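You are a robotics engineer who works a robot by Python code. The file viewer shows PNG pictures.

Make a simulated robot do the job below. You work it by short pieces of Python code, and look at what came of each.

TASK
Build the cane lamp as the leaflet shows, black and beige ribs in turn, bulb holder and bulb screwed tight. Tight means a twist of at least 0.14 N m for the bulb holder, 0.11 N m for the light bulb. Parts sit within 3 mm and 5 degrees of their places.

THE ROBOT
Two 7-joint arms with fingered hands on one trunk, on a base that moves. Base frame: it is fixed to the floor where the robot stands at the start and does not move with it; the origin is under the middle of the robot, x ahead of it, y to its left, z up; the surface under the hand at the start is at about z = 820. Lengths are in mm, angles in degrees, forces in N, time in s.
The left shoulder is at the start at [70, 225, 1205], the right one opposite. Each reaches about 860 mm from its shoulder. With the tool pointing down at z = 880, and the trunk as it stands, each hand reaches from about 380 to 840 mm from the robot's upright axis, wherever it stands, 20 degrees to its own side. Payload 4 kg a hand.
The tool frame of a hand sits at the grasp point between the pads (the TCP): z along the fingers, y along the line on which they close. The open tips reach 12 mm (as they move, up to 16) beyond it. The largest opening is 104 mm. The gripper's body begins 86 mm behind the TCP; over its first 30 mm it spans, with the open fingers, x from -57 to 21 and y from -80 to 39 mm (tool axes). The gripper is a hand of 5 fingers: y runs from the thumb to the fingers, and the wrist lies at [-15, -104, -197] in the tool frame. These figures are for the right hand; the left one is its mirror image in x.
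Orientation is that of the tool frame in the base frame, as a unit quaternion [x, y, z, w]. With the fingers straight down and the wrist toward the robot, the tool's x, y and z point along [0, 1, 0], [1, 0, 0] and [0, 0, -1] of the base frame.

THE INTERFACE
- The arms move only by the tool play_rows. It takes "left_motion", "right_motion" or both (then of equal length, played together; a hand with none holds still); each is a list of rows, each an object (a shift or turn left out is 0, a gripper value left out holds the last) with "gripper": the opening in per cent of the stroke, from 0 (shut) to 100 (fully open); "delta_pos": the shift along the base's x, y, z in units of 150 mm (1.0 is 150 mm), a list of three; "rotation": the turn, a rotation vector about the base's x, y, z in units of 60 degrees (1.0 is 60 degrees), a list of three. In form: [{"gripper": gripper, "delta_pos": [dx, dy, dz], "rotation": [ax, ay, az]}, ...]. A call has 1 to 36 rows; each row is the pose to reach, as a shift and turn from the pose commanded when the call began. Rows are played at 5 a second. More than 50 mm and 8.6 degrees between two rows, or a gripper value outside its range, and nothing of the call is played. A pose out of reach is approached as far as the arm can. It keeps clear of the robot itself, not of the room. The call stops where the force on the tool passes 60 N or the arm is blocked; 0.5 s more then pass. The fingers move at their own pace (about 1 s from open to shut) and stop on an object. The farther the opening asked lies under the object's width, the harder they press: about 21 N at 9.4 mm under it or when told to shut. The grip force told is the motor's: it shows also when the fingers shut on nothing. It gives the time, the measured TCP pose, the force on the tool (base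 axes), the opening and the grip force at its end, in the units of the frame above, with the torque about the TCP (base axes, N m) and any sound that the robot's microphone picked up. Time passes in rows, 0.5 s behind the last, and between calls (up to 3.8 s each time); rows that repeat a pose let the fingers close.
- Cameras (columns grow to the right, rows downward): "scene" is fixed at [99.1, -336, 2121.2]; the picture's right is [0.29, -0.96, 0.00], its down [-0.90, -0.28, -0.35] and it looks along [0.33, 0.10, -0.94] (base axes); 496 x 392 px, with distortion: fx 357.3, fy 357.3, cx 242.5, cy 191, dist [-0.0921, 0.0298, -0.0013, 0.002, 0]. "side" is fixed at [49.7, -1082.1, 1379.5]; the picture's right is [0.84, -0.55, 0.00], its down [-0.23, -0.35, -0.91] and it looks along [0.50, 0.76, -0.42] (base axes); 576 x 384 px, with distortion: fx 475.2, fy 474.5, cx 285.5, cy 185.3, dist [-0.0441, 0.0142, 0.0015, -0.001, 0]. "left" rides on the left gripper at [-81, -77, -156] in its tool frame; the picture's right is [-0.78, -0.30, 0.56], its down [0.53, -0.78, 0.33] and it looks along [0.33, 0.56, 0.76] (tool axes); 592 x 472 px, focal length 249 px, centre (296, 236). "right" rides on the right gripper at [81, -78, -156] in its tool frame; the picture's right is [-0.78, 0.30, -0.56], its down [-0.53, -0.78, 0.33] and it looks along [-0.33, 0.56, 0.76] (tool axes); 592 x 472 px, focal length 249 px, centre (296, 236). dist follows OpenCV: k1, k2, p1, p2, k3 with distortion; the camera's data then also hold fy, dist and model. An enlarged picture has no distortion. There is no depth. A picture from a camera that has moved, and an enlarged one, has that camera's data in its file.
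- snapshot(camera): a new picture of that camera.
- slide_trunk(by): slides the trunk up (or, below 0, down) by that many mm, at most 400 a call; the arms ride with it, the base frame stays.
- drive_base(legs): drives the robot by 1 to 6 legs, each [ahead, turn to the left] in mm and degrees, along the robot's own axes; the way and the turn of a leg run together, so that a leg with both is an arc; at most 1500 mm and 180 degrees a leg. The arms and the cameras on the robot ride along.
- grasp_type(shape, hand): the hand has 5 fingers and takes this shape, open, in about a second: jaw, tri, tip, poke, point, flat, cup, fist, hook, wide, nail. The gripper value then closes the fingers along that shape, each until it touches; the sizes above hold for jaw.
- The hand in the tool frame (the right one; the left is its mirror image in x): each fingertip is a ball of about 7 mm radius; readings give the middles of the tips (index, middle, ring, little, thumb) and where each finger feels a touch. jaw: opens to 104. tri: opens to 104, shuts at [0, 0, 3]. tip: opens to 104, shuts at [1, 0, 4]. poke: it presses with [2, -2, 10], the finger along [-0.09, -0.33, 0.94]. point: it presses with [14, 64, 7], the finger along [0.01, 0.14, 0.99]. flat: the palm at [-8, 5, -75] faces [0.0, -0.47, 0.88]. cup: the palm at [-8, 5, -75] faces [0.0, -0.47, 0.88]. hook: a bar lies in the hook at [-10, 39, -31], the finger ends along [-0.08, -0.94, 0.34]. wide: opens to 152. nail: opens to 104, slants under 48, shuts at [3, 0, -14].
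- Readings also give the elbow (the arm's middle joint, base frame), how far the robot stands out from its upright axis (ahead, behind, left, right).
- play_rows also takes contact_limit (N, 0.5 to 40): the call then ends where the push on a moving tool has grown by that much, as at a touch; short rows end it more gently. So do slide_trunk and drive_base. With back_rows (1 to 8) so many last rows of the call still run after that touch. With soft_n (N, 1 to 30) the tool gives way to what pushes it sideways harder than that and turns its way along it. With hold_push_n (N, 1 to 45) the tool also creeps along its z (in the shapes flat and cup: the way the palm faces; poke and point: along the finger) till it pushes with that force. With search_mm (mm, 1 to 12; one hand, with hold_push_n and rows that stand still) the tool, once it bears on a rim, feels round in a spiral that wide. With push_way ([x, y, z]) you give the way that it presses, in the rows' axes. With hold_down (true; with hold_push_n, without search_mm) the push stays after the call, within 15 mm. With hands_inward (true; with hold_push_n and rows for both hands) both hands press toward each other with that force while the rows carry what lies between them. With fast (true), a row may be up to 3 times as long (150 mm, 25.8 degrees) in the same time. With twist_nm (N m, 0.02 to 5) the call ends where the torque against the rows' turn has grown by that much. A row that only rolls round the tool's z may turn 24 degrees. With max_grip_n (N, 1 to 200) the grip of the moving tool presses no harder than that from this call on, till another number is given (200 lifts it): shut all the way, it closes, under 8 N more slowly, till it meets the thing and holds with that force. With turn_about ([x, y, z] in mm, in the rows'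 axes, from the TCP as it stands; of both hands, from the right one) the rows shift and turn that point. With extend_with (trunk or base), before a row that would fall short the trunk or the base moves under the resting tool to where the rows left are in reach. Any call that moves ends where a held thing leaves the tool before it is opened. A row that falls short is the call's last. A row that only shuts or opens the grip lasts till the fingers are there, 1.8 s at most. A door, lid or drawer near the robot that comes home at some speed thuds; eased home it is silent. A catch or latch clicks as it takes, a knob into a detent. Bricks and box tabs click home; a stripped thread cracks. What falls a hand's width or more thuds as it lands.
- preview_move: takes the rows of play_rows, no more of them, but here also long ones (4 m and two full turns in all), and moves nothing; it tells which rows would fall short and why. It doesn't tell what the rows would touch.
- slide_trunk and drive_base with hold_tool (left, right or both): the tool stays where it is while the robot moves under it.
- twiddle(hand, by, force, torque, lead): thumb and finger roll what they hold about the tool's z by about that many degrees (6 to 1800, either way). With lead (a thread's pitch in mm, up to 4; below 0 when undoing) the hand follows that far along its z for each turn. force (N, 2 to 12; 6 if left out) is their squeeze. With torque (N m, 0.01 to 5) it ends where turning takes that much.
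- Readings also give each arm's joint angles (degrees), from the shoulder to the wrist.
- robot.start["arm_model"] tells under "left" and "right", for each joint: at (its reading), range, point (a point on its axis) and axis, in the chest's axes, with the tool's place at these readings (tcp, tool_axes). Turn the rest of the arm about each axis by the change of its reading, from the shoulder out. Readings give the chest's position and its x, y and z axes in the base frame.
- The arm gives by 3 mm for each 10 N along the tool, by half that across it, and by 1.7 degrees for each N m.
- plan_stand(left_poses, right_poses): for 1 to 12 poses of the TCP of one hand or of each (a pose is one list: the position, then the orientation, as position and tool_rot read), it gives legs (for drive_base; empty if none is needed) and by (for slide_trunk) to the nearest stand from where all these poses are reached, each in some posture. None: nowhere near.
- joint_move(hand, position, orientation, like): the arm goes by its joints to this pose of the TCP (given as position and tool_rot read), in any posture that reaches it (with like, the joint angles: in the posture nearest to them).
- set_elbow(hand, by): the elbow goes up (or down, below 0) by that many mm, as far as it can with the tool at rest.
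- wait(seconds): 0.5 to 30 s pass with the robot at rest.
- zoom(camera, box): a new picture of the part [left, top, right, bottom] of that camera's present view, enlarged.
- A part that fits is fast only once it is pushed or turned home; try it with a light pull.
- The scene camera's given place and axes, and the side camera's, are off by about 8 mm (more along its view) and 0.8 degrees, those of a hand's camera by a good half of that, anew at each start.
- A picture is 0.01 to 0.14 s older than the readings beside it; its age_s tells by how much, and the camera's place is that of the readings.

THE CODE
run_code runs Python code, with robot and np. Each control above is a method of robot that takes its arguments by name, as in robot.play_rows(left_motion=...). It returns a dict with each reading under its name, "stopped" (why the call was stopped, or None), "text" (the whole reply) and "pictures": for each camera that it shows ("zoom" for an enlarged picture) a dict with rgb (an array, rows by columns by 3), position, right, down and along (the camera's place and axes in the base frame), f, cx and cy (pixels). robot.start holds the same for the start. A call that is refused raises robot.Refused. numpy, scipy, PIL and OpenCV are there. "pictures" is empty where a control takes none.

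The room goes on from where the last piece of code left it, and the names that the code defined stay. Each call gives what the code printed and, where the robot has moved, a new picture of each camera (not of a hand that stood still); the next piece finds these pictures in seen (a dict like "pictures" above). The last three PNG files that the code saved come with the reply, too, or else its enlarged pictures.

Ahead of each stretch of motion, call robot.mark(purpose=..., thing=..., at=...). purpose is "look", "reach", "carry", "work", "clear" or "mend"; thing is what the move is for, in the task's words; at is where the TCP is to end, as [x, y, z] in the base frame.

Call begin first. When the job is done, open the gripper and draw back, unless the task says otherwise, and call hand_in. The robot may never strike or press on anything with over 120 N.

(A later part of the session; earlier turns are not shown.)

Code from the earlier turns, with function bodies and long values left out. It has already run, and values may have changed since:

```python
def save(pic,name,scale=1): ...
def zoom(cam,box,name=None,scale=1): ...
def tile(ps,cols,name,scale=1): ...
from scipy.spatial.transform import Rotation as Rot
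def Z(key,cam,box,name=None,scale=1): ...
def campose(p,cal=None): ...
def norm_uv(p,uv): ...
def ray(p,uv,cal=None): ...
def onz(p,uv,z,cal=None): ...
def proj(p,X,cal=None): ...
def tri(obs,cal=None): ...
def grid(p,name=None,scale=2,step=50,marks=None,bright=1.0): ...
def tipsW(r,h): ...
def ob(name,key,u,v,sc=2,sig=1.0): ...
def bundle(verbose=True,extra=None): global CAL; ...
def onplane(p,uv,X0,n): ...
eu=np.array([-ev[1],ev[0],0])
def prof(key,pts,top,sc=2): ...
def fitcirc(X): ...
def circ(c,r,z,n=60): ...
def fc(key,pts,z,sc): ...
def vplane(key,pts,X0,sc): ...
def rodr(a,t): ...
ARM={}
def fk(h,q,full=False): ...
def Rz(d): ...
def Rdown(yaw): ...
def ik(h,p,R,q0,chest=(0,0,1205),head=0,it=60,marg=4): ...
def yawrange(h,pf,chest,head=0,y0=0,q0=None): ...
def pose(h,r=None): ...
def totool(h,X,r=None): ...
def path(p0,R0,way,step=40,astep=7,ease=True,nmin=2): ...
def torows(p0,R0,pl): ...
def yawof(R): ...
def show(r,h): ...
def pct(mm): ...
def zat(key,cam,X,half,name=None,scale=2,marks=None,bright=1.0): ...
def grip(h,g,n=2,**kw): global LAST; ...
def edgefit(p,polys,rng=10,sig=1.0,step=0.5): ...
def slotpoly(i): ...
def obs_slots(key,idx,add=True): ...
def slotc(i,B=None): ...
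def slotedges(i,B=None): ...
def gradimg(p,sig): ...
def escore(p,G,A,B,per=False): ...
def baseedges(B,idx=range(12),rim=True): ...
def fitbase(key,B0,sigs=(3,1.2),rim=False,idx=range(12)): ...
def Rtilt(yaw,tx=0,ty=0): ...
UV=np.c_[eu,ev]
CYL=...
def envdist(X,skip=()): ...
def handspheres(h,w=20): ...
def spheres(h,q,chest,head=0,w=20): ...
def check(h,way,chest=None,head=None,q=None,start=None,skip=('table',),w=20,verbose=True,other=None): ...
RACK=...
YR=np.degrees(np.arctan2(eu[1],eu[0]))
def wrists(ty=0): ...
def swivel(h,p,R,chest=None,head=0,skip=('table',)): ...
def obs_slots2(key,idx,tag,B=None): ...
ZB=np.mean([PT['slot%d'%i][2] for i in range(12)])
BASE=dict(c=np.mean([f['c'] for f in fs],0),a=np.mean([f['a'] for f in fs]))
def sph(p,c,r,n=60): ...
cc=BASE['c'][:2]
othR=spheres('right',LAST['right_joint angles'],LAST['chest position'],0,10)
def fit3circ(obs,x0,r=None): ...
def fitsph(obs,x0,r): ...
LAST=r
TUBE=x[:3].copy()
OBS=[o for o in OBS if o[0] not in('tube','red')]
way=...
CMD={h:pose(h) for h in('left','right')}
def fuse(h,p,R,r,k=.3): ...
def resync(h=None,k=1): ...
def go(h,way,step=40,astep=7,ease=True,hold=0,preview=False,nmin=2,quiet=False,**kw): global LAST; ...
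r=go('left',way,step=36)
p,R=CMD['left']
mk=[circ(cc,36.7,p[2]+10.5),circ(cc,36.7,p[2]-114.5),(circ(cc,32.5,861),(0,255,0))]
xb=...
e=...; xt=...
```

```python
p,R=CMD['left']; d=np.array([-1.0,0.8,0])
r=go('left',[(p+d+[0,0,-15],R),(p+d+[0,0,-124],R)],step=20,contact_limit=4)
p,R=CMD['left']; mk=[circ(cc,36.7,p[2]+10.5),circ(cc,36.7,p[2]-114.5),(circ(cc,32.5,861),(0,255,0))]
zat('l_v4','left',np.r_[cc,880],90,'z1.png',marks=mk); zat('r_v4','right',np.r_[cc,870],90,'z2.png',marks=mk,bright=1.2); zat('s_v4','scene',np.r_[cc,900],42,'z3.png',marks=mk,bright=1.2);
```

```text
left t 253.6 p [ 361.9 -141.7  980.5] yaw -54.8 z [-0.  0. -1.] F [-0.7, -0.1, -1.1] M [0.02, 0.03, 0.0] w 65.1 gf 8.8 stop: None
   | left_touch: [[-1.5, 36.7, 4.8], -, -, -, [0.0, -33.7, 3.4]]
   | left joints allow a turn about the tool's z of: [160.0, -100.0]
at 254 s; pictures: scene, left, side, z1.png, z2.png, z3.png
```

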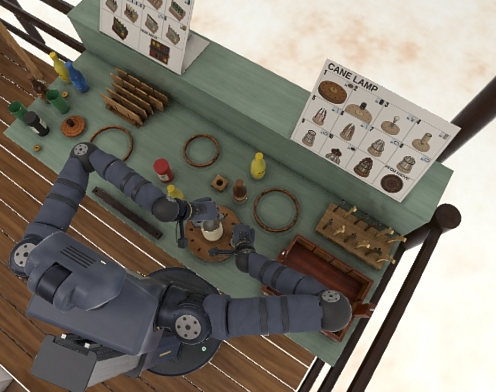

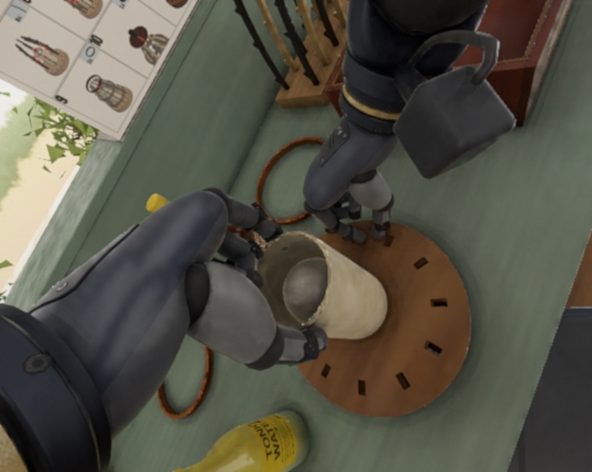

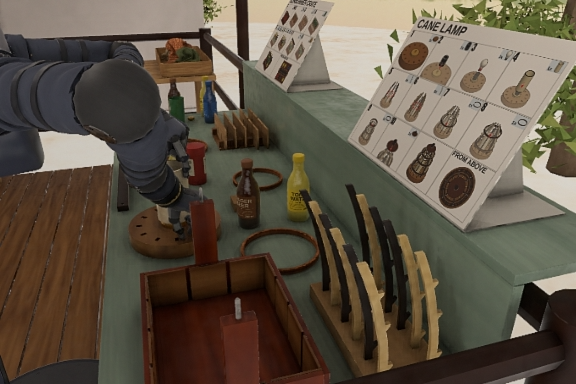

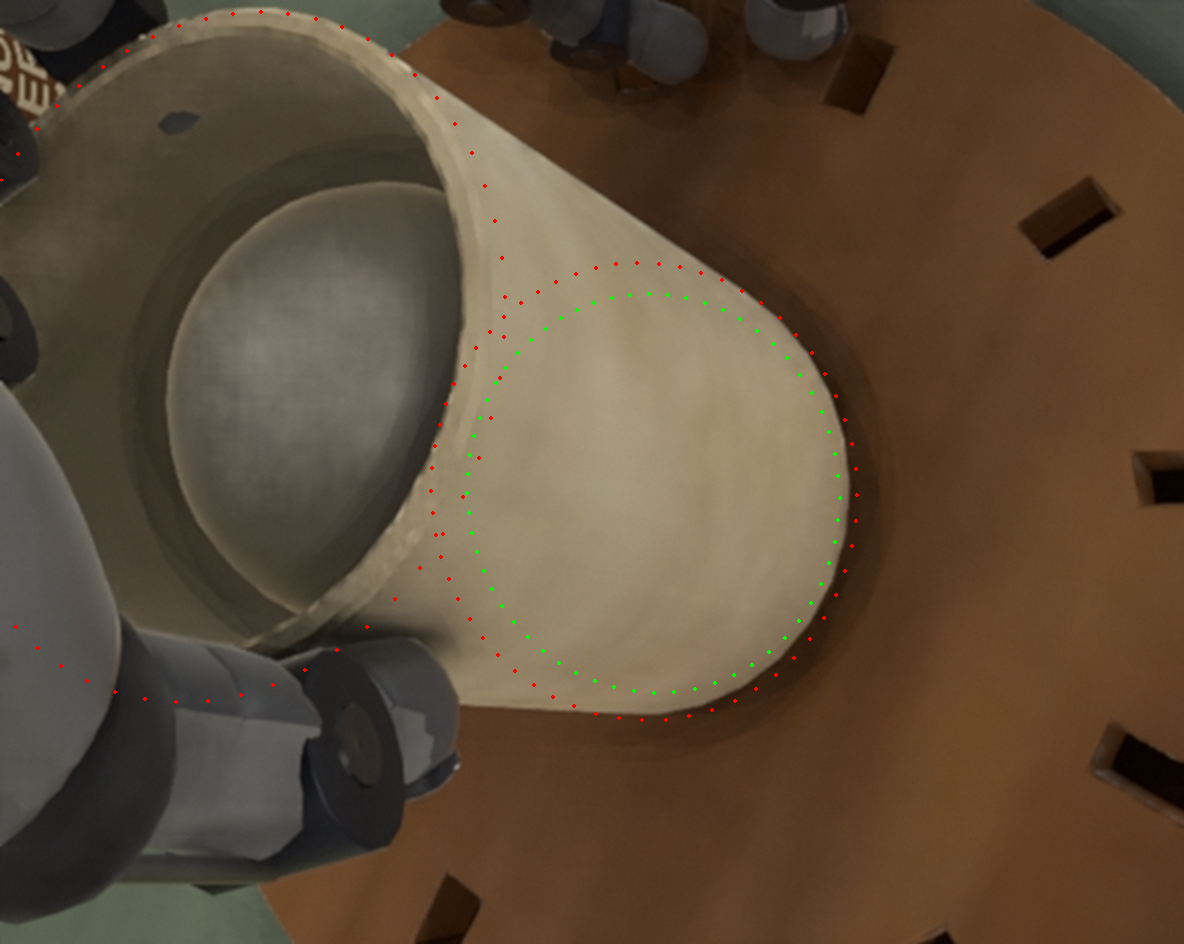

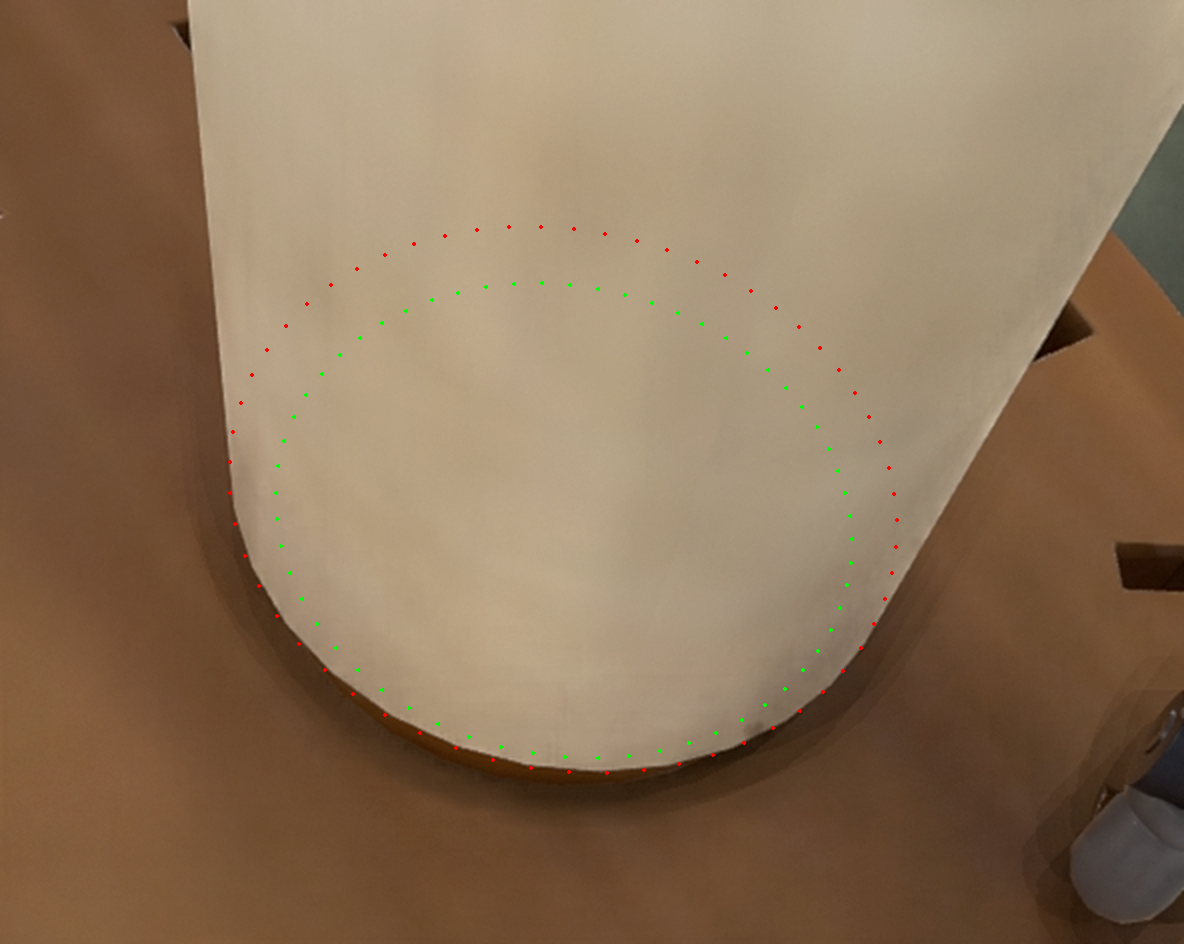

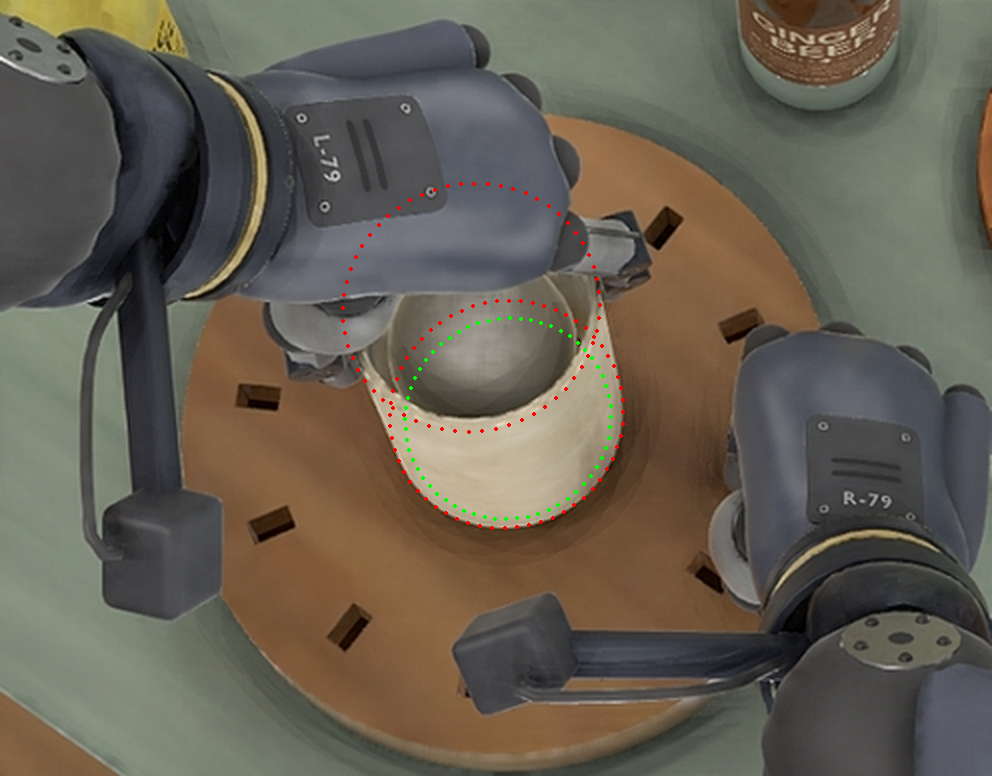

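```python
p,R=CMD['left']
r=go('left',[(p+[0,0,-19],R)],step=2,ease=False,contact_limit=5)
p,R=CMD['left']; print(p); mk=[circ(cc,36.7,ZB)]
zat('r_v5','right',np.r_[cc,870],90,'z2.png',marks=mk,bright=1.2);
```

```text
left t 256.2 p [ 362.3 -141.6  966.5] yaw -54.8 z [-0.  0. -1.] F [-0.6, -0.4, 0.8] M [0.04, 0.02, -0.02] w 66.9 gf 9.0 stop: stopped in row 10 (left hand): the force on the tool changed by as much as was asked; the commanded pose now lies on the row's line, as far along as the tool got
   | left_touch: [[-0.8, 36.7, 4.6], -, -, -, [0.0, -34.6, 3.5]]
   | left joints allow a turn about the tool's z of: [160.0, -100.0]
   | stopped in row 10 (left hand): the force on the tool changed by as much as was asked; the commanded pose now lies on the row's line, as far along as the tool got
[ 361.77 -141.97  966.48]
at 256 s; pictures: scene, left, side, z2.png
```

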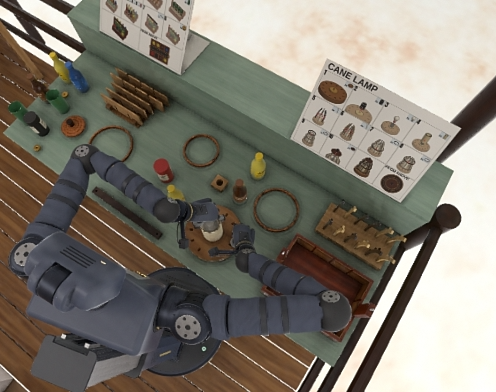

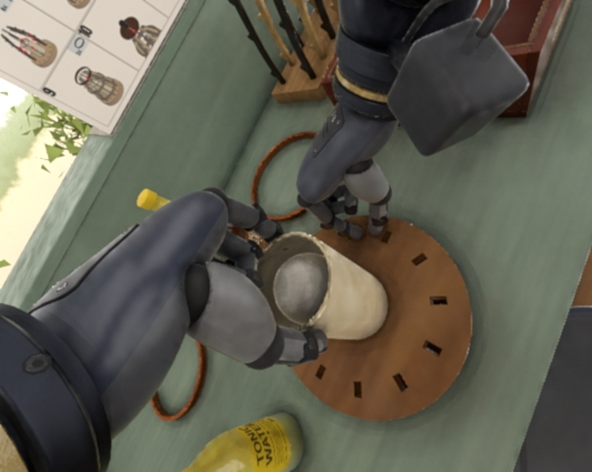

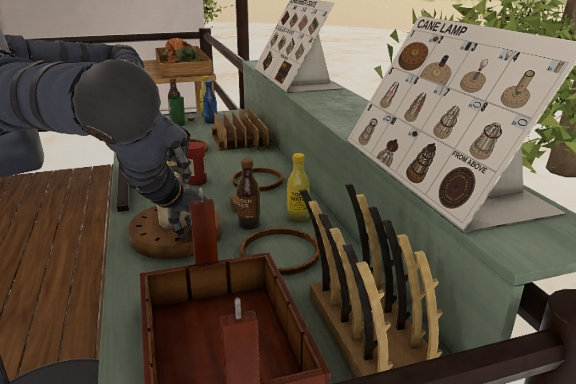

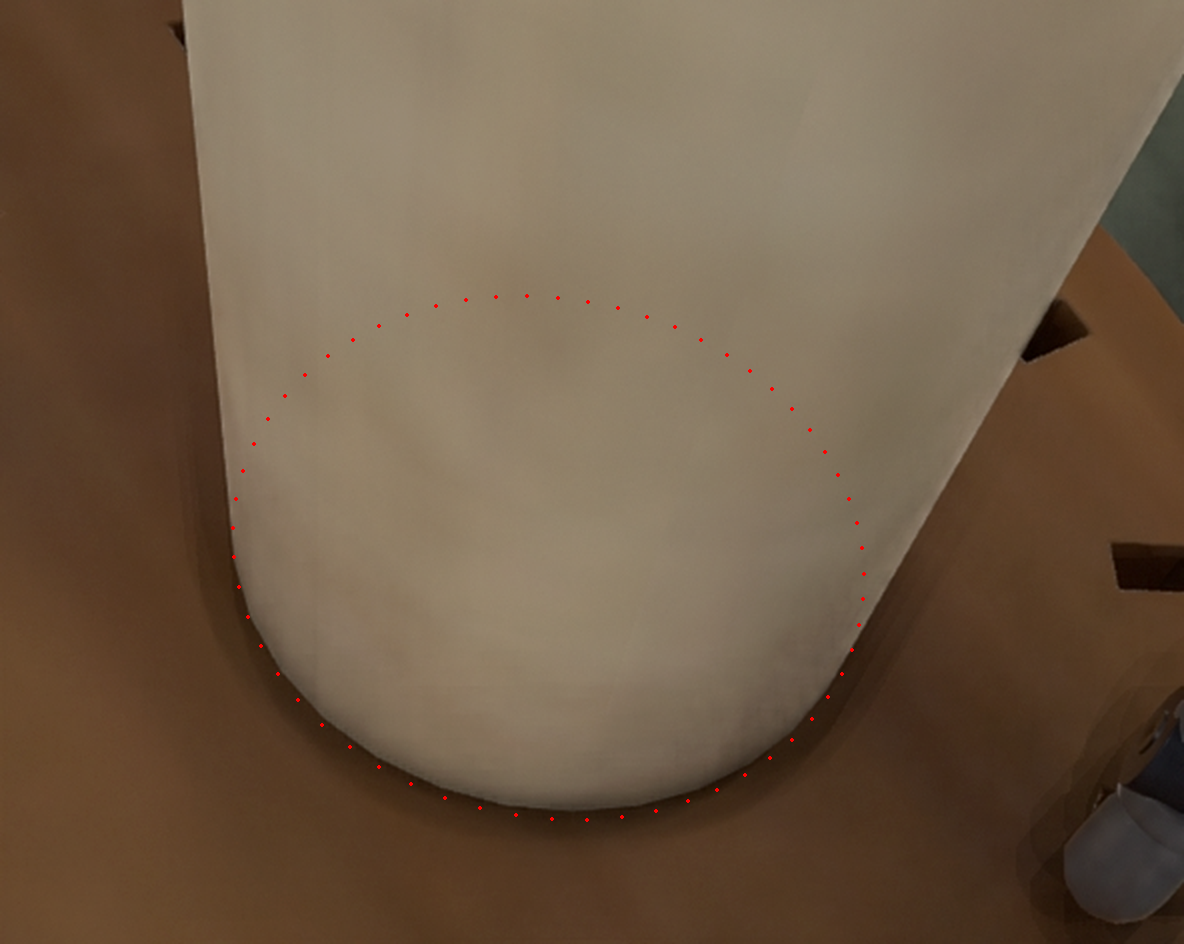

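```python
import time
del CYL['lampbulb']; CYL['ltube']=(BASE['c'],37,980)
def dirv(a): return np.array([np.cos(np.radians(a)),np.sin(np.radians(a)),0])
def lamp_pose(yaw,z,ty,r=58): return np.r_[(BASE['c']+r*dirv(yaw-90))[:2],z],Rtilt(yaw,0,ty)
print(Rtilt(YR+90,0,10)[:,2]@UV)
def evalstand(su,sv,hd,tz,ty=10,verbose=False):
    ch=np.r_[(UV@[su,sv])[:2],tz]; head=YR+hd; out={}
    q0,e=ik('right',*lamp_pose(71,1100,ty),[40,50,50,90,-40,-50,0],ch,head,120)
    lim=[]
    for s in(-1,1):
        q=q0.copy(); y=71
        while abs(y-71)<215:
            q2,e=ik('right',*lamp_pose(y+15*s,1100,ty),q,ch,head,30); q3,e3=ik('right',*lamp_pose(y+15*s,1010,ty),q2,ch,head,30)
            if max(e,e3)>3: break
            q=q2;y+=15*s
            if verbose: print(y,q3.round(),(Rz(head)@fk('right',q3,True)[2][3]+ch).round())
        lim.append(y)
    es=[]
    for k in('F1','B1','F6','B6'):
        for z in(1004,1120):
            q,e=ik('right',np.r_[(RACK[k]+23*eu)[:2],z],Rtilt(YR+90,0,ty),q0,ch,head,60); es.append(round(e))
    return lim,es
t0=time.time()
for st in[(0,280,40,1300),(0,280,40,1370),(0,280,40,1440),(0,240,30,1370),(0,330,55,1370),(0,250,16,1330)]:
    print(st,evalstand(*st),round(time.time()-t0))
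```

```text
[-0.17  0.  ]
(0, 280, 40, 1300) ([71, 71], [0, 0, 0, 0, 0, 0, 0, 0]) 0
(0, 280, 40, 1370) ([71, 71], [0, 0, 72, 0, 0, 0, 0, 0]) 1
(0, 280, 40, 1440) ([71, 71], [182, 0, 232, 0, 0, 0, 12, 32]) 1
(0, 240, 30, 1370) ([71, 71], [54, 0, 154, 22, 19, 0, 109, 32]) 2
(0, 330, 55, 1370) ([71, 71], [0, 0, 0, 0, 0, 0, 0, 0]) 2
(0, 250, 16, 1330) ([71, 71], [129, 0, 227, 114, 92, 0, 204, 111]) 2
at 256 s; pictures: none, as the robot has not moved
```

```python
rng=np.random.default_rng(0)
def ikall(h,p,R,ch,head,n=25):
    m=ARM[h]; sols=[]
    for i in range(n):
        q0=rng.uniform(m['rng'][:,0]*.7,m['rng'][:,1]*.7); q0[3]=90
        q,e=ik(h,p,R,q0,ch,head,80)
        if e<2 and not any(np.abs(q-s).max()<25 for s in sols): sols.append(q)
    return sols
ch=np.r_[(UV@[0,280])[:2],1370]; head=YR+40
for y in(-79,-19,41,71,131,191,251):
    print(y)
    for q in ikall('right',*lamp_pose(y,1010,10),ch,head,16): print('   ',q.round(),((Rz(head)@fk('right',q,True)[2][3]+ch)@np.c_[UV,[0,0,1]]).round())
print('rack')
for q in ikall('right',np.r_[(RACK['F3']+23*eu)[:2],1004],Rtilt(YR+90,0,10),ch,head,16): print('   ',q.round(),((Rz(head)@fk('right',q,True)[2][3]+ch)@np.c_[UV,[0,0,1]]).round())
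```

```text
-79
    [  84.    2. -114.   98.   85. -105. -156.] [ 446.  194. 1325.]
-19
    [ -8. -12. -25. 126. -43. -93.  53.] [ 127.  363. 1050.]
    [  -7.  -12.  -26.  126.  138.   94. -127.] [ 133.  365. 1049.]
    [  82.   26. -118.  126. -141.   99.  -25.] [ 509.  311. 1317.]
41
    [ 13.  27. -26. 119.  28. -78.  24.] [ 354.  460. 1083.]
    [ 64.  52. -92. 119.  34. -51.  69.] [ 508.  471. 1273.]
    [  83.   49. -116.  119. -149.   44.  -95.] [ 525.  442. 1335.]
    [  5.  -2.  -4. 119.  14. -89.  -6.] [ 226.  363. 1044.]
71
    [  20.   16.  -17.  104. -134.   86.  163.] [ 350.  392. 1077.]
    [  88.   44. -119.  104.   78.  -23.   20.] [ 528.  413. 1353.]
    [ 25.  28. -30. 104.  54. -75.  -8.] [ 402.  428. 1111.]
    [ 65.  48. -87. 104.  72. -40.  12.] [ 511.  447. 1270.]
    [ 46.  44. -62. 104.  66. -54.   5.] [ 480.  455. 1204.]
131
    [ 57.  20. -63.  68.  94. -84. -65.] [ 467.  305. 1207.]
    [  49.   14.  -45.   68. -101.   95.  114.] [ 434.  294. 1168.]
    [  85.   20. -115.   68.  -40.   59.  102.] [ 501.  279. 1337.]
    [  79.   22. -103.   68.  127.  -64.  -73.] [ 501.  292. 1306.]
    [ 65.  22. -77.  68. -74.  77. 114.] [ 485.  305. 1242.]
191
    [  73.    1.  -92.   53.  107. -101. -111.] [ 431.  195. 1271.]
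    [ 75.   1. -98.  53. -67.  99.  68.] [ 433.  192. 1284.]
251
    [  80.   -1. -108.   80.   98. -106. -141.] [ 430.  180. 1307.]
    [  84.   -3. -113.   80.  -78.  102.   38.] [ 427.  173. 1328.]
rack
    [  -6.   45.   34.   82.   80. -101.  -69.] [ 349.  597. 1146.]
    [-15.  56.  27.  82. -86.  89. 112.] [ 354.  640. 1194.]
    [  5.  94. -43.  82. 149. -54. -90.] [ 421.  651. 1379.]
    [ -59.  130.  -31.   82. -135.  -60. -139.] [ 506.  489. 1460.]
    [-54. 124. -26.  82.  33.  55.  48.] [ 494.  524. 1460.]
    [108.  37. 139.  82.  68.  73.  31.] [ 522.  411. 1435.]
    [ -7.  95. -34.  82. -28.  53.  88.] [ 424.  648. 1385.]
    [  89.   93. -122.   82.  -39.   57.   95.] [ 410.  660. 1360.]
at 256 s; pictures: none, as the robot has not moved
```

```python
p,R=CMD['left']
way=[(p+[0,0,45],R,pct(94)),(np.array([400,40,1060.]),Rdown(-45),pct(60)),(np.array([450,380,1040.]),Rdown(-20),pct(30))]
check('left',way,other=othR,w=90); go('left',way,preview=True)
robot.mark(purpose='clear',thing='shade tube',at=[450,380,1040])
r=grip('left',pct(92),1)
r=go('left',way); print(r['left_joint angles'],r['left_elbow'])
zat('r_v6','right',np.r_[cc,900],190,'z1.png',marks=[circ(cc,36.7,ZB),circ(cc,36.7,ZB+125)],bright=1.2); zat('s_v6','scene',np.r_[cc,900],42,'z2.png',marks=[circ(cc,36.7,ZB),circ(cc,36.7,ZB+125)],bright=1.2);
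```

```text
ik err 0.0 q [ 77.  93. -71. 120.  88. -58.   9.] [((9, 'itip', 0), 'ltube'), ((42, 'itip', 0), 'otherarm')]
17 every row is in reach
left t 257.7 p [ 362.6 -141.7  966.2] yaw -54.8 z [-0.  0. -1.] F [0.1, -0.2, -0.4] M [0.0, -0.02, 0.0] w 93.0 gf 0.0 stop: None
   | left_mean force: [-0.44, 0.23, 0.16]
   | left joints allow a turn about the tool's z of: [160.0, -100.0]
left t 261.6 p [ 449.3  378.4 1039.5] yaw -20.2 z [-0.  0. -1.] F [0.8, 0.1, 0.5] M [0.01, -0.01, 0.0] w 31.0 gf 0.1 stop: None
   | left joints allow a turn about the tool's z of: [180.0, -150.0]
[76.7, 92.5, -70.7, 120.3, 88.0, -58.4, 9.2] [75.2, 554.7, 1208.6]
at 262 s; pictures: scene, left, side, z1.png, z2.png
```

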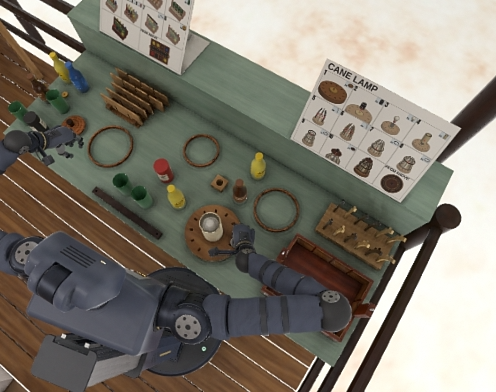

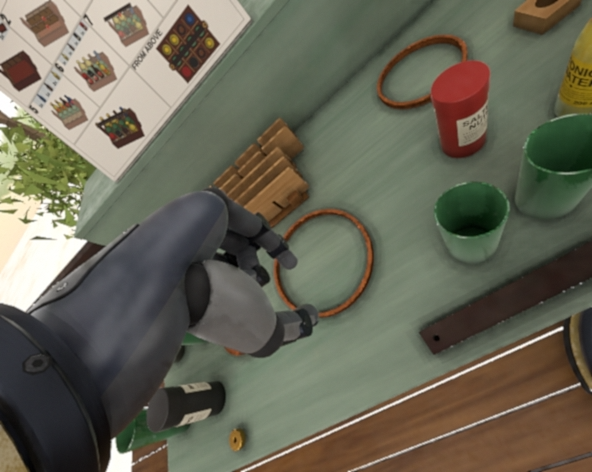

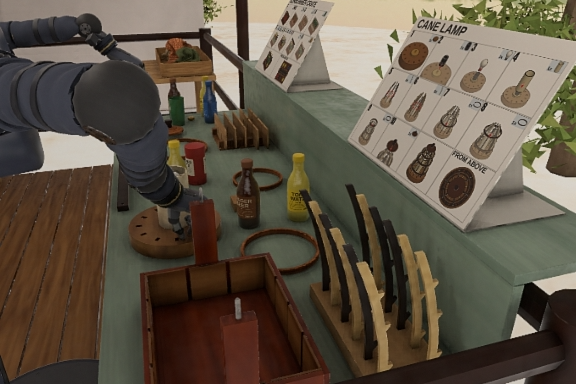

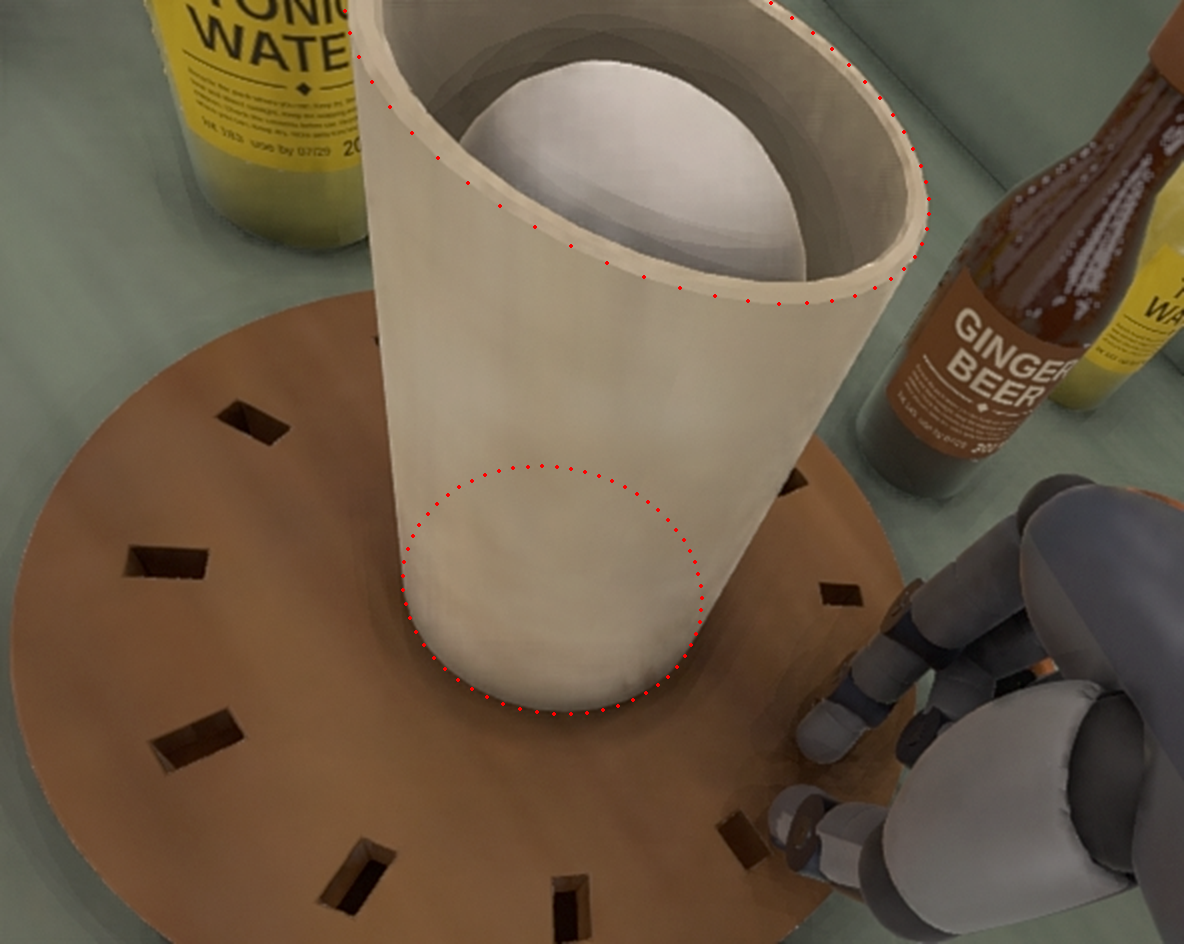

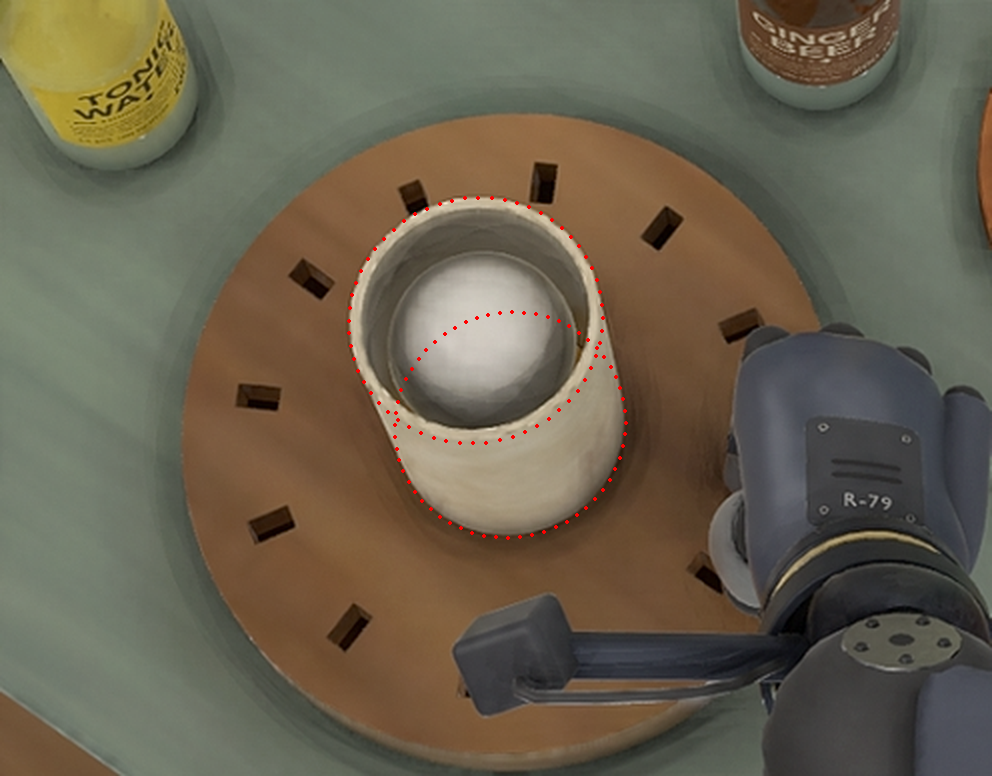

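```python
def prev_in(st,poses,h='right'):
    su,sv,hd,tz=st; ch=np.r_[(UV@[su,sv])[:2],tz]; Rc=Rz(YR+hd)
    ch0=np.array(LAST['chest position']); Rc0=np.array(LAST['chest axes']).T
    pl=[(ch0+Rc0@Rc.T@(p-ch),Rc0@Rc.T@R,None) for p,R in poses]
    r=robot.preview_move(**{h+'_motion':torows(*CMD[h],pl)}); return r['text'].split('\n')[0]
def rack_pose(k,z,ty,off=23): return np.r_[(RACK[k]+off*eu)[:2],z],Rtilt(YR+90,0,ty)
def sweep(y1,z,ty):
    n=int(np.ceil(abs(y1-71)/30)); return [lamp_pose(y,z,ty) for y in np.linspace(71,y1,n+1)]
t0=time.time()
for st in[(0,280,40,1370),(0,280,40,1440),(0,250,25,1400)]:
    print(st)
    a=[rack_pose('F1',1120,10),rack_pose('F1',1004,10),rack_pose('F1',1120,10)]
    print('  up  ',prev_in(st,a+sweep(281,1100,10))[:230])
    print('  down',prev_in(st,a+sweep(-139,1100,10))[:230])
    print('  B6  ',prev_in(st,[a[0],rack_pose('F6',1120,10),rack_pose('F6',1004,10),rack_pose('B6',1120,10),rack_pose('B6',1004,10),rack_pose('B1',1120,10),rack_pose('B1',1004,10)])[:230],round(time.time()-t0))
```

```text
(0, 280, 40, 1370)
  up   right hand would fall short: row 4, 5, 6, 7, 8, 9, 10, 11 (row 4: joint 2, 7 at its end (1 is at the shoulder); short by 8.0 mm and 0.0 degrees; another posture of the arm reaches the last pose; with extend_with the robot looks fo
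  down right hand would fall short: row 4, 5, 6, 7, 8, 9, 10, 11 (row 4: joint 2, 7 at its end (1 is at the shoulder); short by 8.0 mm and 0.0 degrees; another posture of the arm reaches the last pose; with extend_with the robot looks fo
  B6   every row is in reach 2
(0, 280, 40, 1440)
  up   every row is in reach
  down right hand would fall short: row 6, 7, 8, 9, 10, 11 (row 6: joint 5, 7 at its end (1 is at the shoulder); short by 31.0 mm and 33.0 degrees; another posture of the arm reaches the last pose; with extend_with the robot looks for a 
  B6   right hand would fall short: row 5 (row 5: the arm is stretched; short by 33.0 mm and 0.0 degrees; another posture of the arm reaches the last pose; with extend_with the robot looks for a place from which the rows are in reach) 4
(0, 250, 25, 1400)
  up   right hand would fall short: row 2, 3, 4, 5, 6, 7, 8, 9, 10, 11 (row 2: joint 1 at its end (1 is at the shoulder); short by 46.0 mm and 0.0 degrees; another posture of the arm reaches the last pose; with extend_with the robot look
  down right hand would fall short: row 2, 3, 4, 5, 6, 7, 8, 9, 10, 11 (row 2: joint 1 at its end (1 is at the shoulder); short by 46.0 mm and 0.0 degrees; another posture of the arm reaches the last pose; with extend_with the robot look
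  B6   right hand would fall short: row 3, 4, 5, 6, 7 (row 3: joint 1 at its end (1 is at the shoulder); short by 55.0 mm and 0.0 degrees; another posture of the arm reaches the last pose; with extend_with the robot looks for a place fro 6
at 262 s; pictures: scene, side
```

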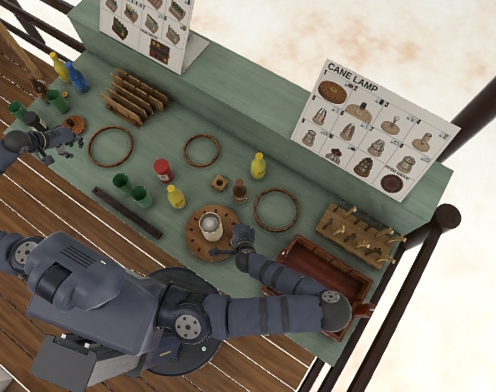

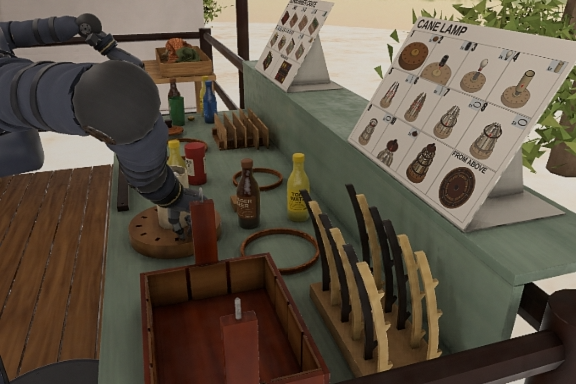

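```python
AN={}
for h in('left','right'):
    p,R,pts,axs=fk(h,np.zeros(7),True); AN[h]=dict(p=p,R=R,pts=pts,ax=axs)
a=AN['right']; print(a['pts'].round(1)); print(a['ax'].round(3))
def dec3(Rm,ax):
    """angles (n,2,3) with R=exp(a1 t1)exp(a2 t2)exp(a3 t3); a2 normal to a1 and a3"""
    a1,a2,a3=ax; v=Rm@a3; A=a1@a3; B=a1@np.cross(a2,a3); ph=np.arctan2(B,A); c=np.clip(v@a1/np.hypot(A,B),-1,1); out=[]
    for s in(1,-1):
        t2=ph+s*np.arccos(c); R2=Rot.from_rotvec(t2[:,None]*a2).as_matrix(); w=R2@a3
        wp=w-np.outer(w@a1,a1); vp=v-np.outer(v@a1,a1); t1=np.arctan2(np.cross(wp,vp)@a1,(wp*vp).sum(1))
        R3=np.transpose(Rot.from_rotvec(t1[:,None]*a1).as_matrix()@R2,(0,2,1))@Rm; u=R3@a2; t3=np.arctan2(np.cross(a2,u)@a3,u@a2)
        out.append((np.degrees(np.c_[t1,t2,t3])+180)%360-180)
    return out
SW=np.arange(-30,151,5.)
for h in AN:
    a=AN[h]; S=a['pts'][1]; E=a['pts'][3]; W=a['pts'][5]; qs=np.arange(8,145,.5)
    a['W4']=np.array([E+rodr(a['ax'][3],np.radians(t))@(W-E)-S for t in qs]); a['d']=np.linalg.norm(a['W4'],axis=1); a['qs']=qs; a['wt']=(W-a['p'])@a['R']
def aik(h,p,R,ch,head,sw=SW):
    a=AN[h]; s=1 if h=='right' else -1; Rc=Rz(head); p=Rc.T@(p-ch); R=Rc.T@R; S=a['pts'][1]; w=p+R@a['wt']-S; d=np.linalg.norm(w)
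    if d>a['d'].max() or d<a['d'].min(): return None
    q4=np.interp(-d,-a['d'],a['qs']); R4=rodr(a['ax'][3],np.radians(q4)); w0=a['pts'][3]+R4@(a['pts'][5]-a['pts'][3])-S; e0=a['pts'][3]-S
    n0=w0/np.linalg.norm(w0); m0=e0-n0*(e0@n0); m0/=np.linalg.norm(m0); F0=np.c_[n0,m0,np.cross(n0,m0)]
    n=w/d; dn=np.array([0,0,-1.]); dn-=n*(dn@n); dn/=np.linalg.norm(dn); o=np.cross(dn,n)*s
    m=np.cos(np.radians(sw))[:,None]*dn+np.sin(np.radians(sw))[:,None]*o; F=np.stack([np.tile(n,(len(sw),1)),m,np.cross(n,m)],2); Rs=F@F0.T
    sh=dec3(Rs,a['ax'][:3]); Rw=np.transpose(Rs@R4,(0,2,1))@R@a['R'].T; wr=dec3(Rw,a['ax'][4:])
    sh=np.where((np.abs(sh[0][:,1])<np.abs(sh[1][:,1]))[:,None],sh[0],sh[1]); wr=np.where((wr[0][:,1]<0)[:,None],wr[0],wr[1])
    return np.c_[sh,np.full(len(sw),q4),wr],(Rs@e0+S)@Rc.T+ch
def margin(h,q): return np.minimum(q-ARM[h]['rng'][:,0],ARM[h]['rng'][:,1]-q).min(-1)
q,E=aik('left',*pose('left'),np.array(LAST['chest position']),0); print(q[[20,24]].round(),E[[20,24]].round())
def smap(st,ty=10,z=1010):
    su,sv,hd,tz=st; ch=np.r_[(UV@[su,sv])[:2],tz]; head=YR+hd; print(st,'swivel -30..150')
    for nm,ps in [(k,rack_pose(k,z,ty)) for k in('F1','B1','F6','B6')]+[(y,lamp_pose(y,z,ty)) for y in range(-109,342,30)]:
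        o=aik('right',*ps,ch,head)
        print('%5s'%nm,'--' if o is None else ''.join('#' if m>15 else '+' if m>4 else '.' for m in margin('right',o[0])),'' if o is None else o[0][21].round())
smap((0,280,40,1380)); smap((0,260,25,1380))
```

```text
[[  69.8 -154.8    0.1]
 [  69.8 -224.8    0.1]
 [  69.8 -224.8  -98.9]
 [  89.9 -224.9 -329.8]
 [  69.9 -224.9 -429. ]
 [  69.9 -225.  -639.8]
 [  69.9 -225.  -694.8]]
[[ 0. -1.  0.]
 [-1. -0. -0.]
 [ 0. -0. -1.]
 [-0. -1.  0.]
 [-0. -0. -1.]
 [ 0. -1.  0.]
 [-0. -0. -1.]]
[[   1.   76.   15.  121.   81.  -74.    8.]
 [-136.   86.  140.  121.   89.  -56.   10.]] [[  90.  548. 1132.]
 [  75.  557. 1223.]]
(0, 280, 40, 1380) swivel -30..150
   F1 ..........++++################....... [ -7.  64.   4.  87. 101. -72. -59.]
   B1 ........+++++#################++..... [ 25.  64. -24.  62. 106. -77. -69.]
   F6 ..............+++++########++........ [-30.  63.  36.  63. 105. -92. -89.]
   B6 .......+++++++++++#############++.... [  24.   69.  -15.   26.  105.  -96. -103.]
 -109 ........................++++###+++++. [  65.    1.  -91.   79.   79. -120. -142.]
  -79 .........................+++####++++. [  63.    7.  -94.   97.   64. -124. -162.]
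  -49 ..+............................++++.. [  61.   17.  -97.  113.   43. -123.  170.]
  -19 .+++##+++++.........++++++#+++....... [  57.   31.  -95.  125.   22. -109.  135.]
   11 ..++##########################++..... [ 49.  45. -83. 126.  16. -82.  99.]
   41 ..+++#########################++..... [ 45.  50. -71. 118.  34. -57.  57.]
   71 ..+++##########################++.... [ 50.  45. -70. 103.  68. -49.   6.]
  101 ...++++++######################+..... [ 58.  35. -74.  85.  95. -59. -37.]
  131 ........+++++#################++..... [ 64.  22. -78.  67. 105. -76. -67.]
  161 .............+++++#############++.... [ 67.   9. -81.  54. 105. -92. -91.]
  191 ...................+++++########+++.. [  68.    1.  -84.   52.   99. -105. -111.]
  221 .......................++++####++++.. [  67.   -1.  -87.   62.   90. -114. -127.]
  251 ........................++++###+++++. [  65.    1.  -91.   79.   79. -120. -142.]
  281 .........................+++####++++. [  63.    7.  -94.   97.   64. -124. -162.]
  311 ..+............................++++.. [  61.   17.  -97.  113.   43. -123.  170.]
  341 .+++##+++++.........++++++#+++....... [  57.   31.  -95.  125.   22. -109.  135.]
(0, 260, 25, 1380) swivel -30..150
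   F1 .........++++##################+..... [ 38.  58. -43.  76. 103. -72. -61.]
   B1 ++++++++++####################++..... [ 57.  47. -58.  46. 108. -78. -74.]
   F6 .............+++++#############++.... [ 22.  66. -19.  55. 106. -91. -89.]
   B6 -- 
 -109 .........................+++......... [  65.  -15.  -95.   68.   74. -121. -153.]
  -79 .........................++++++...... [  64.   -6.  -98.   89.   59. -123. -172.]
  -49 ...++................................ [  63.    5. -100.  107.   40. -119.  161.]
  -19 ..+++##+++++++++++++++++#####++++.... [  61.   19.  -98.  117.   23. -104.  128.]
   11 ..+++#########################++++... [ 57.  31. -90. 118.  20. -77.  93.]
   41 ...++##########################++.... [ 56.  35. -82. 108.  40. -54.  51.]
   71 ...+++#########################+++... [ 60.  29. -80.  92.  75. -49.  -2.]
  101 ....++++######################++..... [ 65.  16. -81.  71. 100. -62. -45.]
  131 ......++++++##################++..... [ 68.   0. -83.  48. 108. -81. -77.]
  161 ..............+++++++++++++++++...... [  70.  -16.  -85.   28.  104.  -98. -105.]
  191 ..................................... [  69.  -24.  -88.   26.   94. -108. -126.]
  221 ..................................... [  67.  -21.  -91.   45.   85. -115. -139.]
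  251 .........................+++......... [  65.  -15.  -95.   68.   74. -121. -153.]
  281 .........................++++++...... [  64.   -6.  -98.   89.   59. -123. -172.]
  311 ...++................................ [  63.    5. -100.  107.   40. -119.  161.]
  341 ..+++##+++++++++++++++++#####++++.... [  61.   19.  -98.  117.   23. -104.  128.]
at 262 s; pictures: none, as the robot has not moved
```

```python
sw=np.array([95,100,105,110,115,120.])
def standscore(st,det=False):
    su,sv,hd,tz=st; ch=np.r_[(UV@[su,sv])[:2],tz]; head=YR+hd; M=[];nm=[]
    L=[(k,rack_pose(k,z,ty,off)) for k,ty,off,z0 in(('F1',0,10,1033),('F2',10,23,1003),('F6',10,23,1003),('B1',0,10,1033),('B6',10,23,1003)) for z in(z0,z0+110)]
    L+=[(y,lamp_pose(y,z,10,58)) for y in range(-19,282,60) for z in(1010,1110)]+[(y,lamp_pose(y,z,0,45)) for y in range(-49,252,60) for z in(1040,1140)]
    for n,ps in L:
        o=aik('right',*ps,ch,head,sw)
        if o is None: return -99
        M.append(margin('right',o[0])); nm.append(n)
    M=np.array(M)
    if det: return [(n,round(m.max()),sw[m.argmax()]) for n,m in zip(nm,M) if m.max()<16]
    return M.max(1).min()
res=[]
t0=time.time()
for su in(-40,0,20):
  for sv in(220,260,300,340):
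    for hd in(30,40,50,60):
        for tz in(1360,1400,1440): res.append((standscore((su,sv,hd,tz)),su,sv,hd,tz))
res.sort(reverse=True); print(np.array(res[:15]),time.time()-t0); print(standscore(res[0][1:],True))
```

```text
[[   2.17   20.    260.     30.   1400.  ]
 [  -0.16   20.    300.     40.   1440.  ]
 [  -0.26    0.    300.     30.   1360.  ]
 [  -3.38   20.    300.     30.   1400.  ]
 [  -3.71   20.    300.     30.   1360.  ]
 [  -5.09   20.    260.     30.   1360.  ]
 [  -8.09   20.    340.     40.   1400.  ]
 [  -8.64    0.    340.     50.   1440.  ]
 [ -10.45   20.    340.     50.   1440.  ]
 [ -12.69    0.    300.     40.   1400.  ]
 [ -13.04   20.    300.     50.   1440.  ]
 [ -15.55    0.    340.     60.   1440.  ]
 [ -16.15   20.    340.     60.   1440.  ]
 [ -16.16   20.    300.     40.   1400.  ]
 [ -16.87   20.    300.     60.   1440.  ]] 4.483883619308472
[('B6', 13, np.float64(95.0)), (-19, 15, np.float64(105.0)), (221, 8, np.float64(95.0)), (221, 10, np.float64(105.0)), (281, 13, np.float64(105.0)), (281, 13, np.float64(115.0)), (-49, 3, np.float64(95.0)), (-49, 2, np.float64(105.0)), (251, 13, np.float64(105.0)), (251, 13, np.float64(115.0))]
at 262 s; pictures: none, as the robot has not moved
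```

```python
def smap(st,ty=10,z=1010,r=58,off=23,ks=('F1','B1','F3','B3','F6','B6'),ys=range(-109,342,30)):
    su,sv,hd,tz=st; ch=np.r_[(UV@[su,sv])[:2],tz]; head=YR+hd; print(st,'swivel -30..150',ty,z)
    for nm,ps in [(k,rack_pose(k,z,ty,off)) for k in ks]+[(y,lamp_pose(y,z,ty,r)) for y in ys]:
        o=aik('right',*ps,ch,head)
        print('%5s'%nm,'--' if o is None else ''.join('#' if m>15 else '+' if m>4 else '.' for m in margin('right',o[0])),'' if o is None else (o[0][18].round(),o[0][26].round()))
smap((0,0,-YR,1430),0,1035,45,10); smap((0,0,-YR,1430),0,1130,45,10)
```

```text
(0, 0, np.float64(16.405188532478043), 1430) swivel -30..150 0 1035
   F1 .........+++++#################++.... (array([ 25.,  55., -11.,  56.,  92., -90., -97.]), array([  50.,   69.,  -70.,   56.,  128.,  -72., -103.]))
   B1 -- 
   F3 +++++++++++++++################++.... (array([  41.,   57.,  -21.,   28.,   90.,  -96., -116.]), array([  54.,   63.,  -71.,   28.,  129.,  -86., -119.]))
   B3 -- 
   F6 -- 
   B6 -- 
 -109 ........................++####++++... (array([  46.,   22.,  -81.,  112.,   59., -132., -162.]), array([  79.,   17., -117.,  112.,   86.,  -99., -151.]))
  -79 +..........................++++++.... (array([  43.,   28.,  -85.,  124.,   37., -133.,  166.]), array([  79.,   20., -122.,  124.,   67., -104., -169.]))
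  -49 ++++++++.................++.......... (array([  36.,   38.,  -84.,  133.,   12., -123.,  128.]), array([  77.,   29., -126.,  133.,   41., -105.,  165.]))
  -19 .+++++++++++++++++++++++++++++....... (array([ 19.,  49., -66., 137.,  -1., -97.,  89.]), array([  73.,   46., -124.,  137.,   15.,  -92.,  127.]))
   11 ..+++++++++++++++++++++++++++++...... (array([  1.,  51., -39., 135.,  11., -71.,  49.]), array([  65.,   61., -112.,  135.,    9.,  -64.,   89.]))
   41 ..+++########################++...... (array([  3.,  50., -30., 127.,  40., -60.,   6.]), array([  64.,   65., -103.,  127.,   29.,  -38.,   46.]))
   71 ....++++######################++..... (array([ 15.,  48., -35., 116.,  66., -64., -32.]), array([  69.,   60., -103.,  116.,   76.,  -31.,  -17.]))
  101 .........+++##################++..... (array([ 30.,  43., -46., 105.,  82., -75., -60.]), array([  73.,   51., -105.,  105.,  107.,  -43.,  -63.]))
  131 .............+++###############++.... (array([ 40.,  35., -56.,  97.,  88., -89., -82.]), array([  76.,   40., -106.,   97.,  116.,  -59.,  -89.]))
  161 ................+++############+++... (array([  45.,   28.,  -63.,   94.,   88., -102., -101.]), array([  77.,   30., -108.,   94.,  115.,  -73., -107.]))
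  191 ...................+++#########+++... (array([  47.,   23.,  -70.,   95.,   83., -114., -119.]), array([  78.,   23., -111.,   95.,  109.,  -84., -122.]))
  221 ......................+++######+++... (array([  47.,   21.,  -76.,  102.,   74., -124., -138.]), array([  79.,   18., -113.,  102.,  100.,  -93., -136.]))
  251 ........................++####++++... (array([  46.,   22.,  -81.,  112.,   59., -132., -162.]), array([  79.,   17., -117.,  112.,   86.,  -99., -151.]))
  281 +..........................++++++.... (array([  43.,   28.,  -85.,  124.,   37., -133.,  166.]), array([  79.,   20., -122.,  124.,   67., -104., -169.]))
  311 ++++++++.................++.......... (array([  36.,   38.,  -84.,  133.,   12., -123.,  128.]), array([  77.,   29., -126.,  133.,   41., -105.,  165.]))
  341 .+++++++++++++++++++++++++++++....... (array([ 19.,  49., -66., 137.,  -1., -97.,  89.]), array([  73.,   46., -124.,  137.,   15.,  -92.,  127.]))
(0, 0, np.float64(16.405188532478043), 1430) swivel -30..150 0 1130
   F1 .............++++#############+...... (array([ 27.,  62.,  -9.,  66.,  96., -96., -86.]), array([ 73.,  77., -87.,  66., 131., -76., -95.]))
   B1 .....+++++++++++##############++..... (array([  63.,   52.,  -41.,   29.,   95.,  -97., -102.]), array([  78.,   56.,  -92.,   29.,  133.,  -87., -106.]))
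   F3 ..............++++++##########+++.... (array([  38.,   64.,  -16.,   45.,   95., -102., -103.]), array([  70.,   74.,  -83.,   45.,  131.,  -88., -109.]))
   B3 -- 
   F6 -- 
   B6 -- 
 -109 .........................+++#####++++ (array([  53.,   21.,  -74.,  121.,   79., -141., -149.]), array([  89.,   20., -109.,  121.,   98., -105., -148.]))
  -79 ..........................+++++++++++ (array([  50.,   25.,  -77.,  133.,   56., -146.,  175.]), array([  89.,   22., -112.,  133.,   81., -110., -168.]))
  -49 ..................................... (array([  44.,   35.,  -75.,  144.,   26., -138.,  129.]), array([  89.,   31., -116.,  144.,   57., -111.,  164.]))
  -19 -- 
   11 -- 
   41 ......++++++++++++++++++++++++....... (array([ 13.,  54., -25., 137.,  50., -73.,  12.]), array([  87.,   70., -111.,  137.,   47.,  -44.,   42.]))
   71 .........+++#################++...... (array([ 25.,  51., -32., 125.,  73., -73., -22.]), array([  88.,   64., -109.,  125.,   86.,  -37.,  -14.]))
  101 ............++################++..... (array([ 39.,  46., -44., 113.,  89., -82., -50.]), array([  88.,   54., -107.,  113.,  113.,  -49.,  -57.]))
  131 ...............++##############++.... (array([ 48.,  38., -53., 105.,  97., -95., -72.]), array([  88.,   43., -106.,  105.,  122.,  -64.,  -83.]))
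  161 ..................+++###########++... (array([  53.,   30.,  -60.,  102.,   99., -108.,  -90.]), array([  88.,   34., -106.,  102.,  123.,  -78., -101.]))
  191 .....................+++########+++.. (array([  55.,   24.,  -65.,  103.,   97., -121., -108.]), array([  88.,   26., -106.,  103.,  118.,  -90., -117.]))
  221 .......................+++#######+++. (array([  55.,   21.,  -70.,  110.,   91., -132., -126.]), array([  89.,   21., -107.,  110.,  110.,  -99., -132.]))
  251 .........................+++#####++++ (array([  53.,   21.,  -74.,  121.,   79., -141., -149.]), array([  89.,   20., -109.,  121.,   98., -105., -148.]))
  281 ..........................+++++++++++ (array([  50.,   25.,  -77.,  133.,   56., -146.,  175.]), array([  89.,   22., -112.,  133.,   81., -110., -168.]))
  311 ..................................... (array([  44.,   35.,  -75.,  144.,   26., -138.,  129.]), array([  89.,   31., -116.,  144.,   57., -111.,  164.]))
  341 --
at 262 s; pictures: none, as the robot has not moved
```

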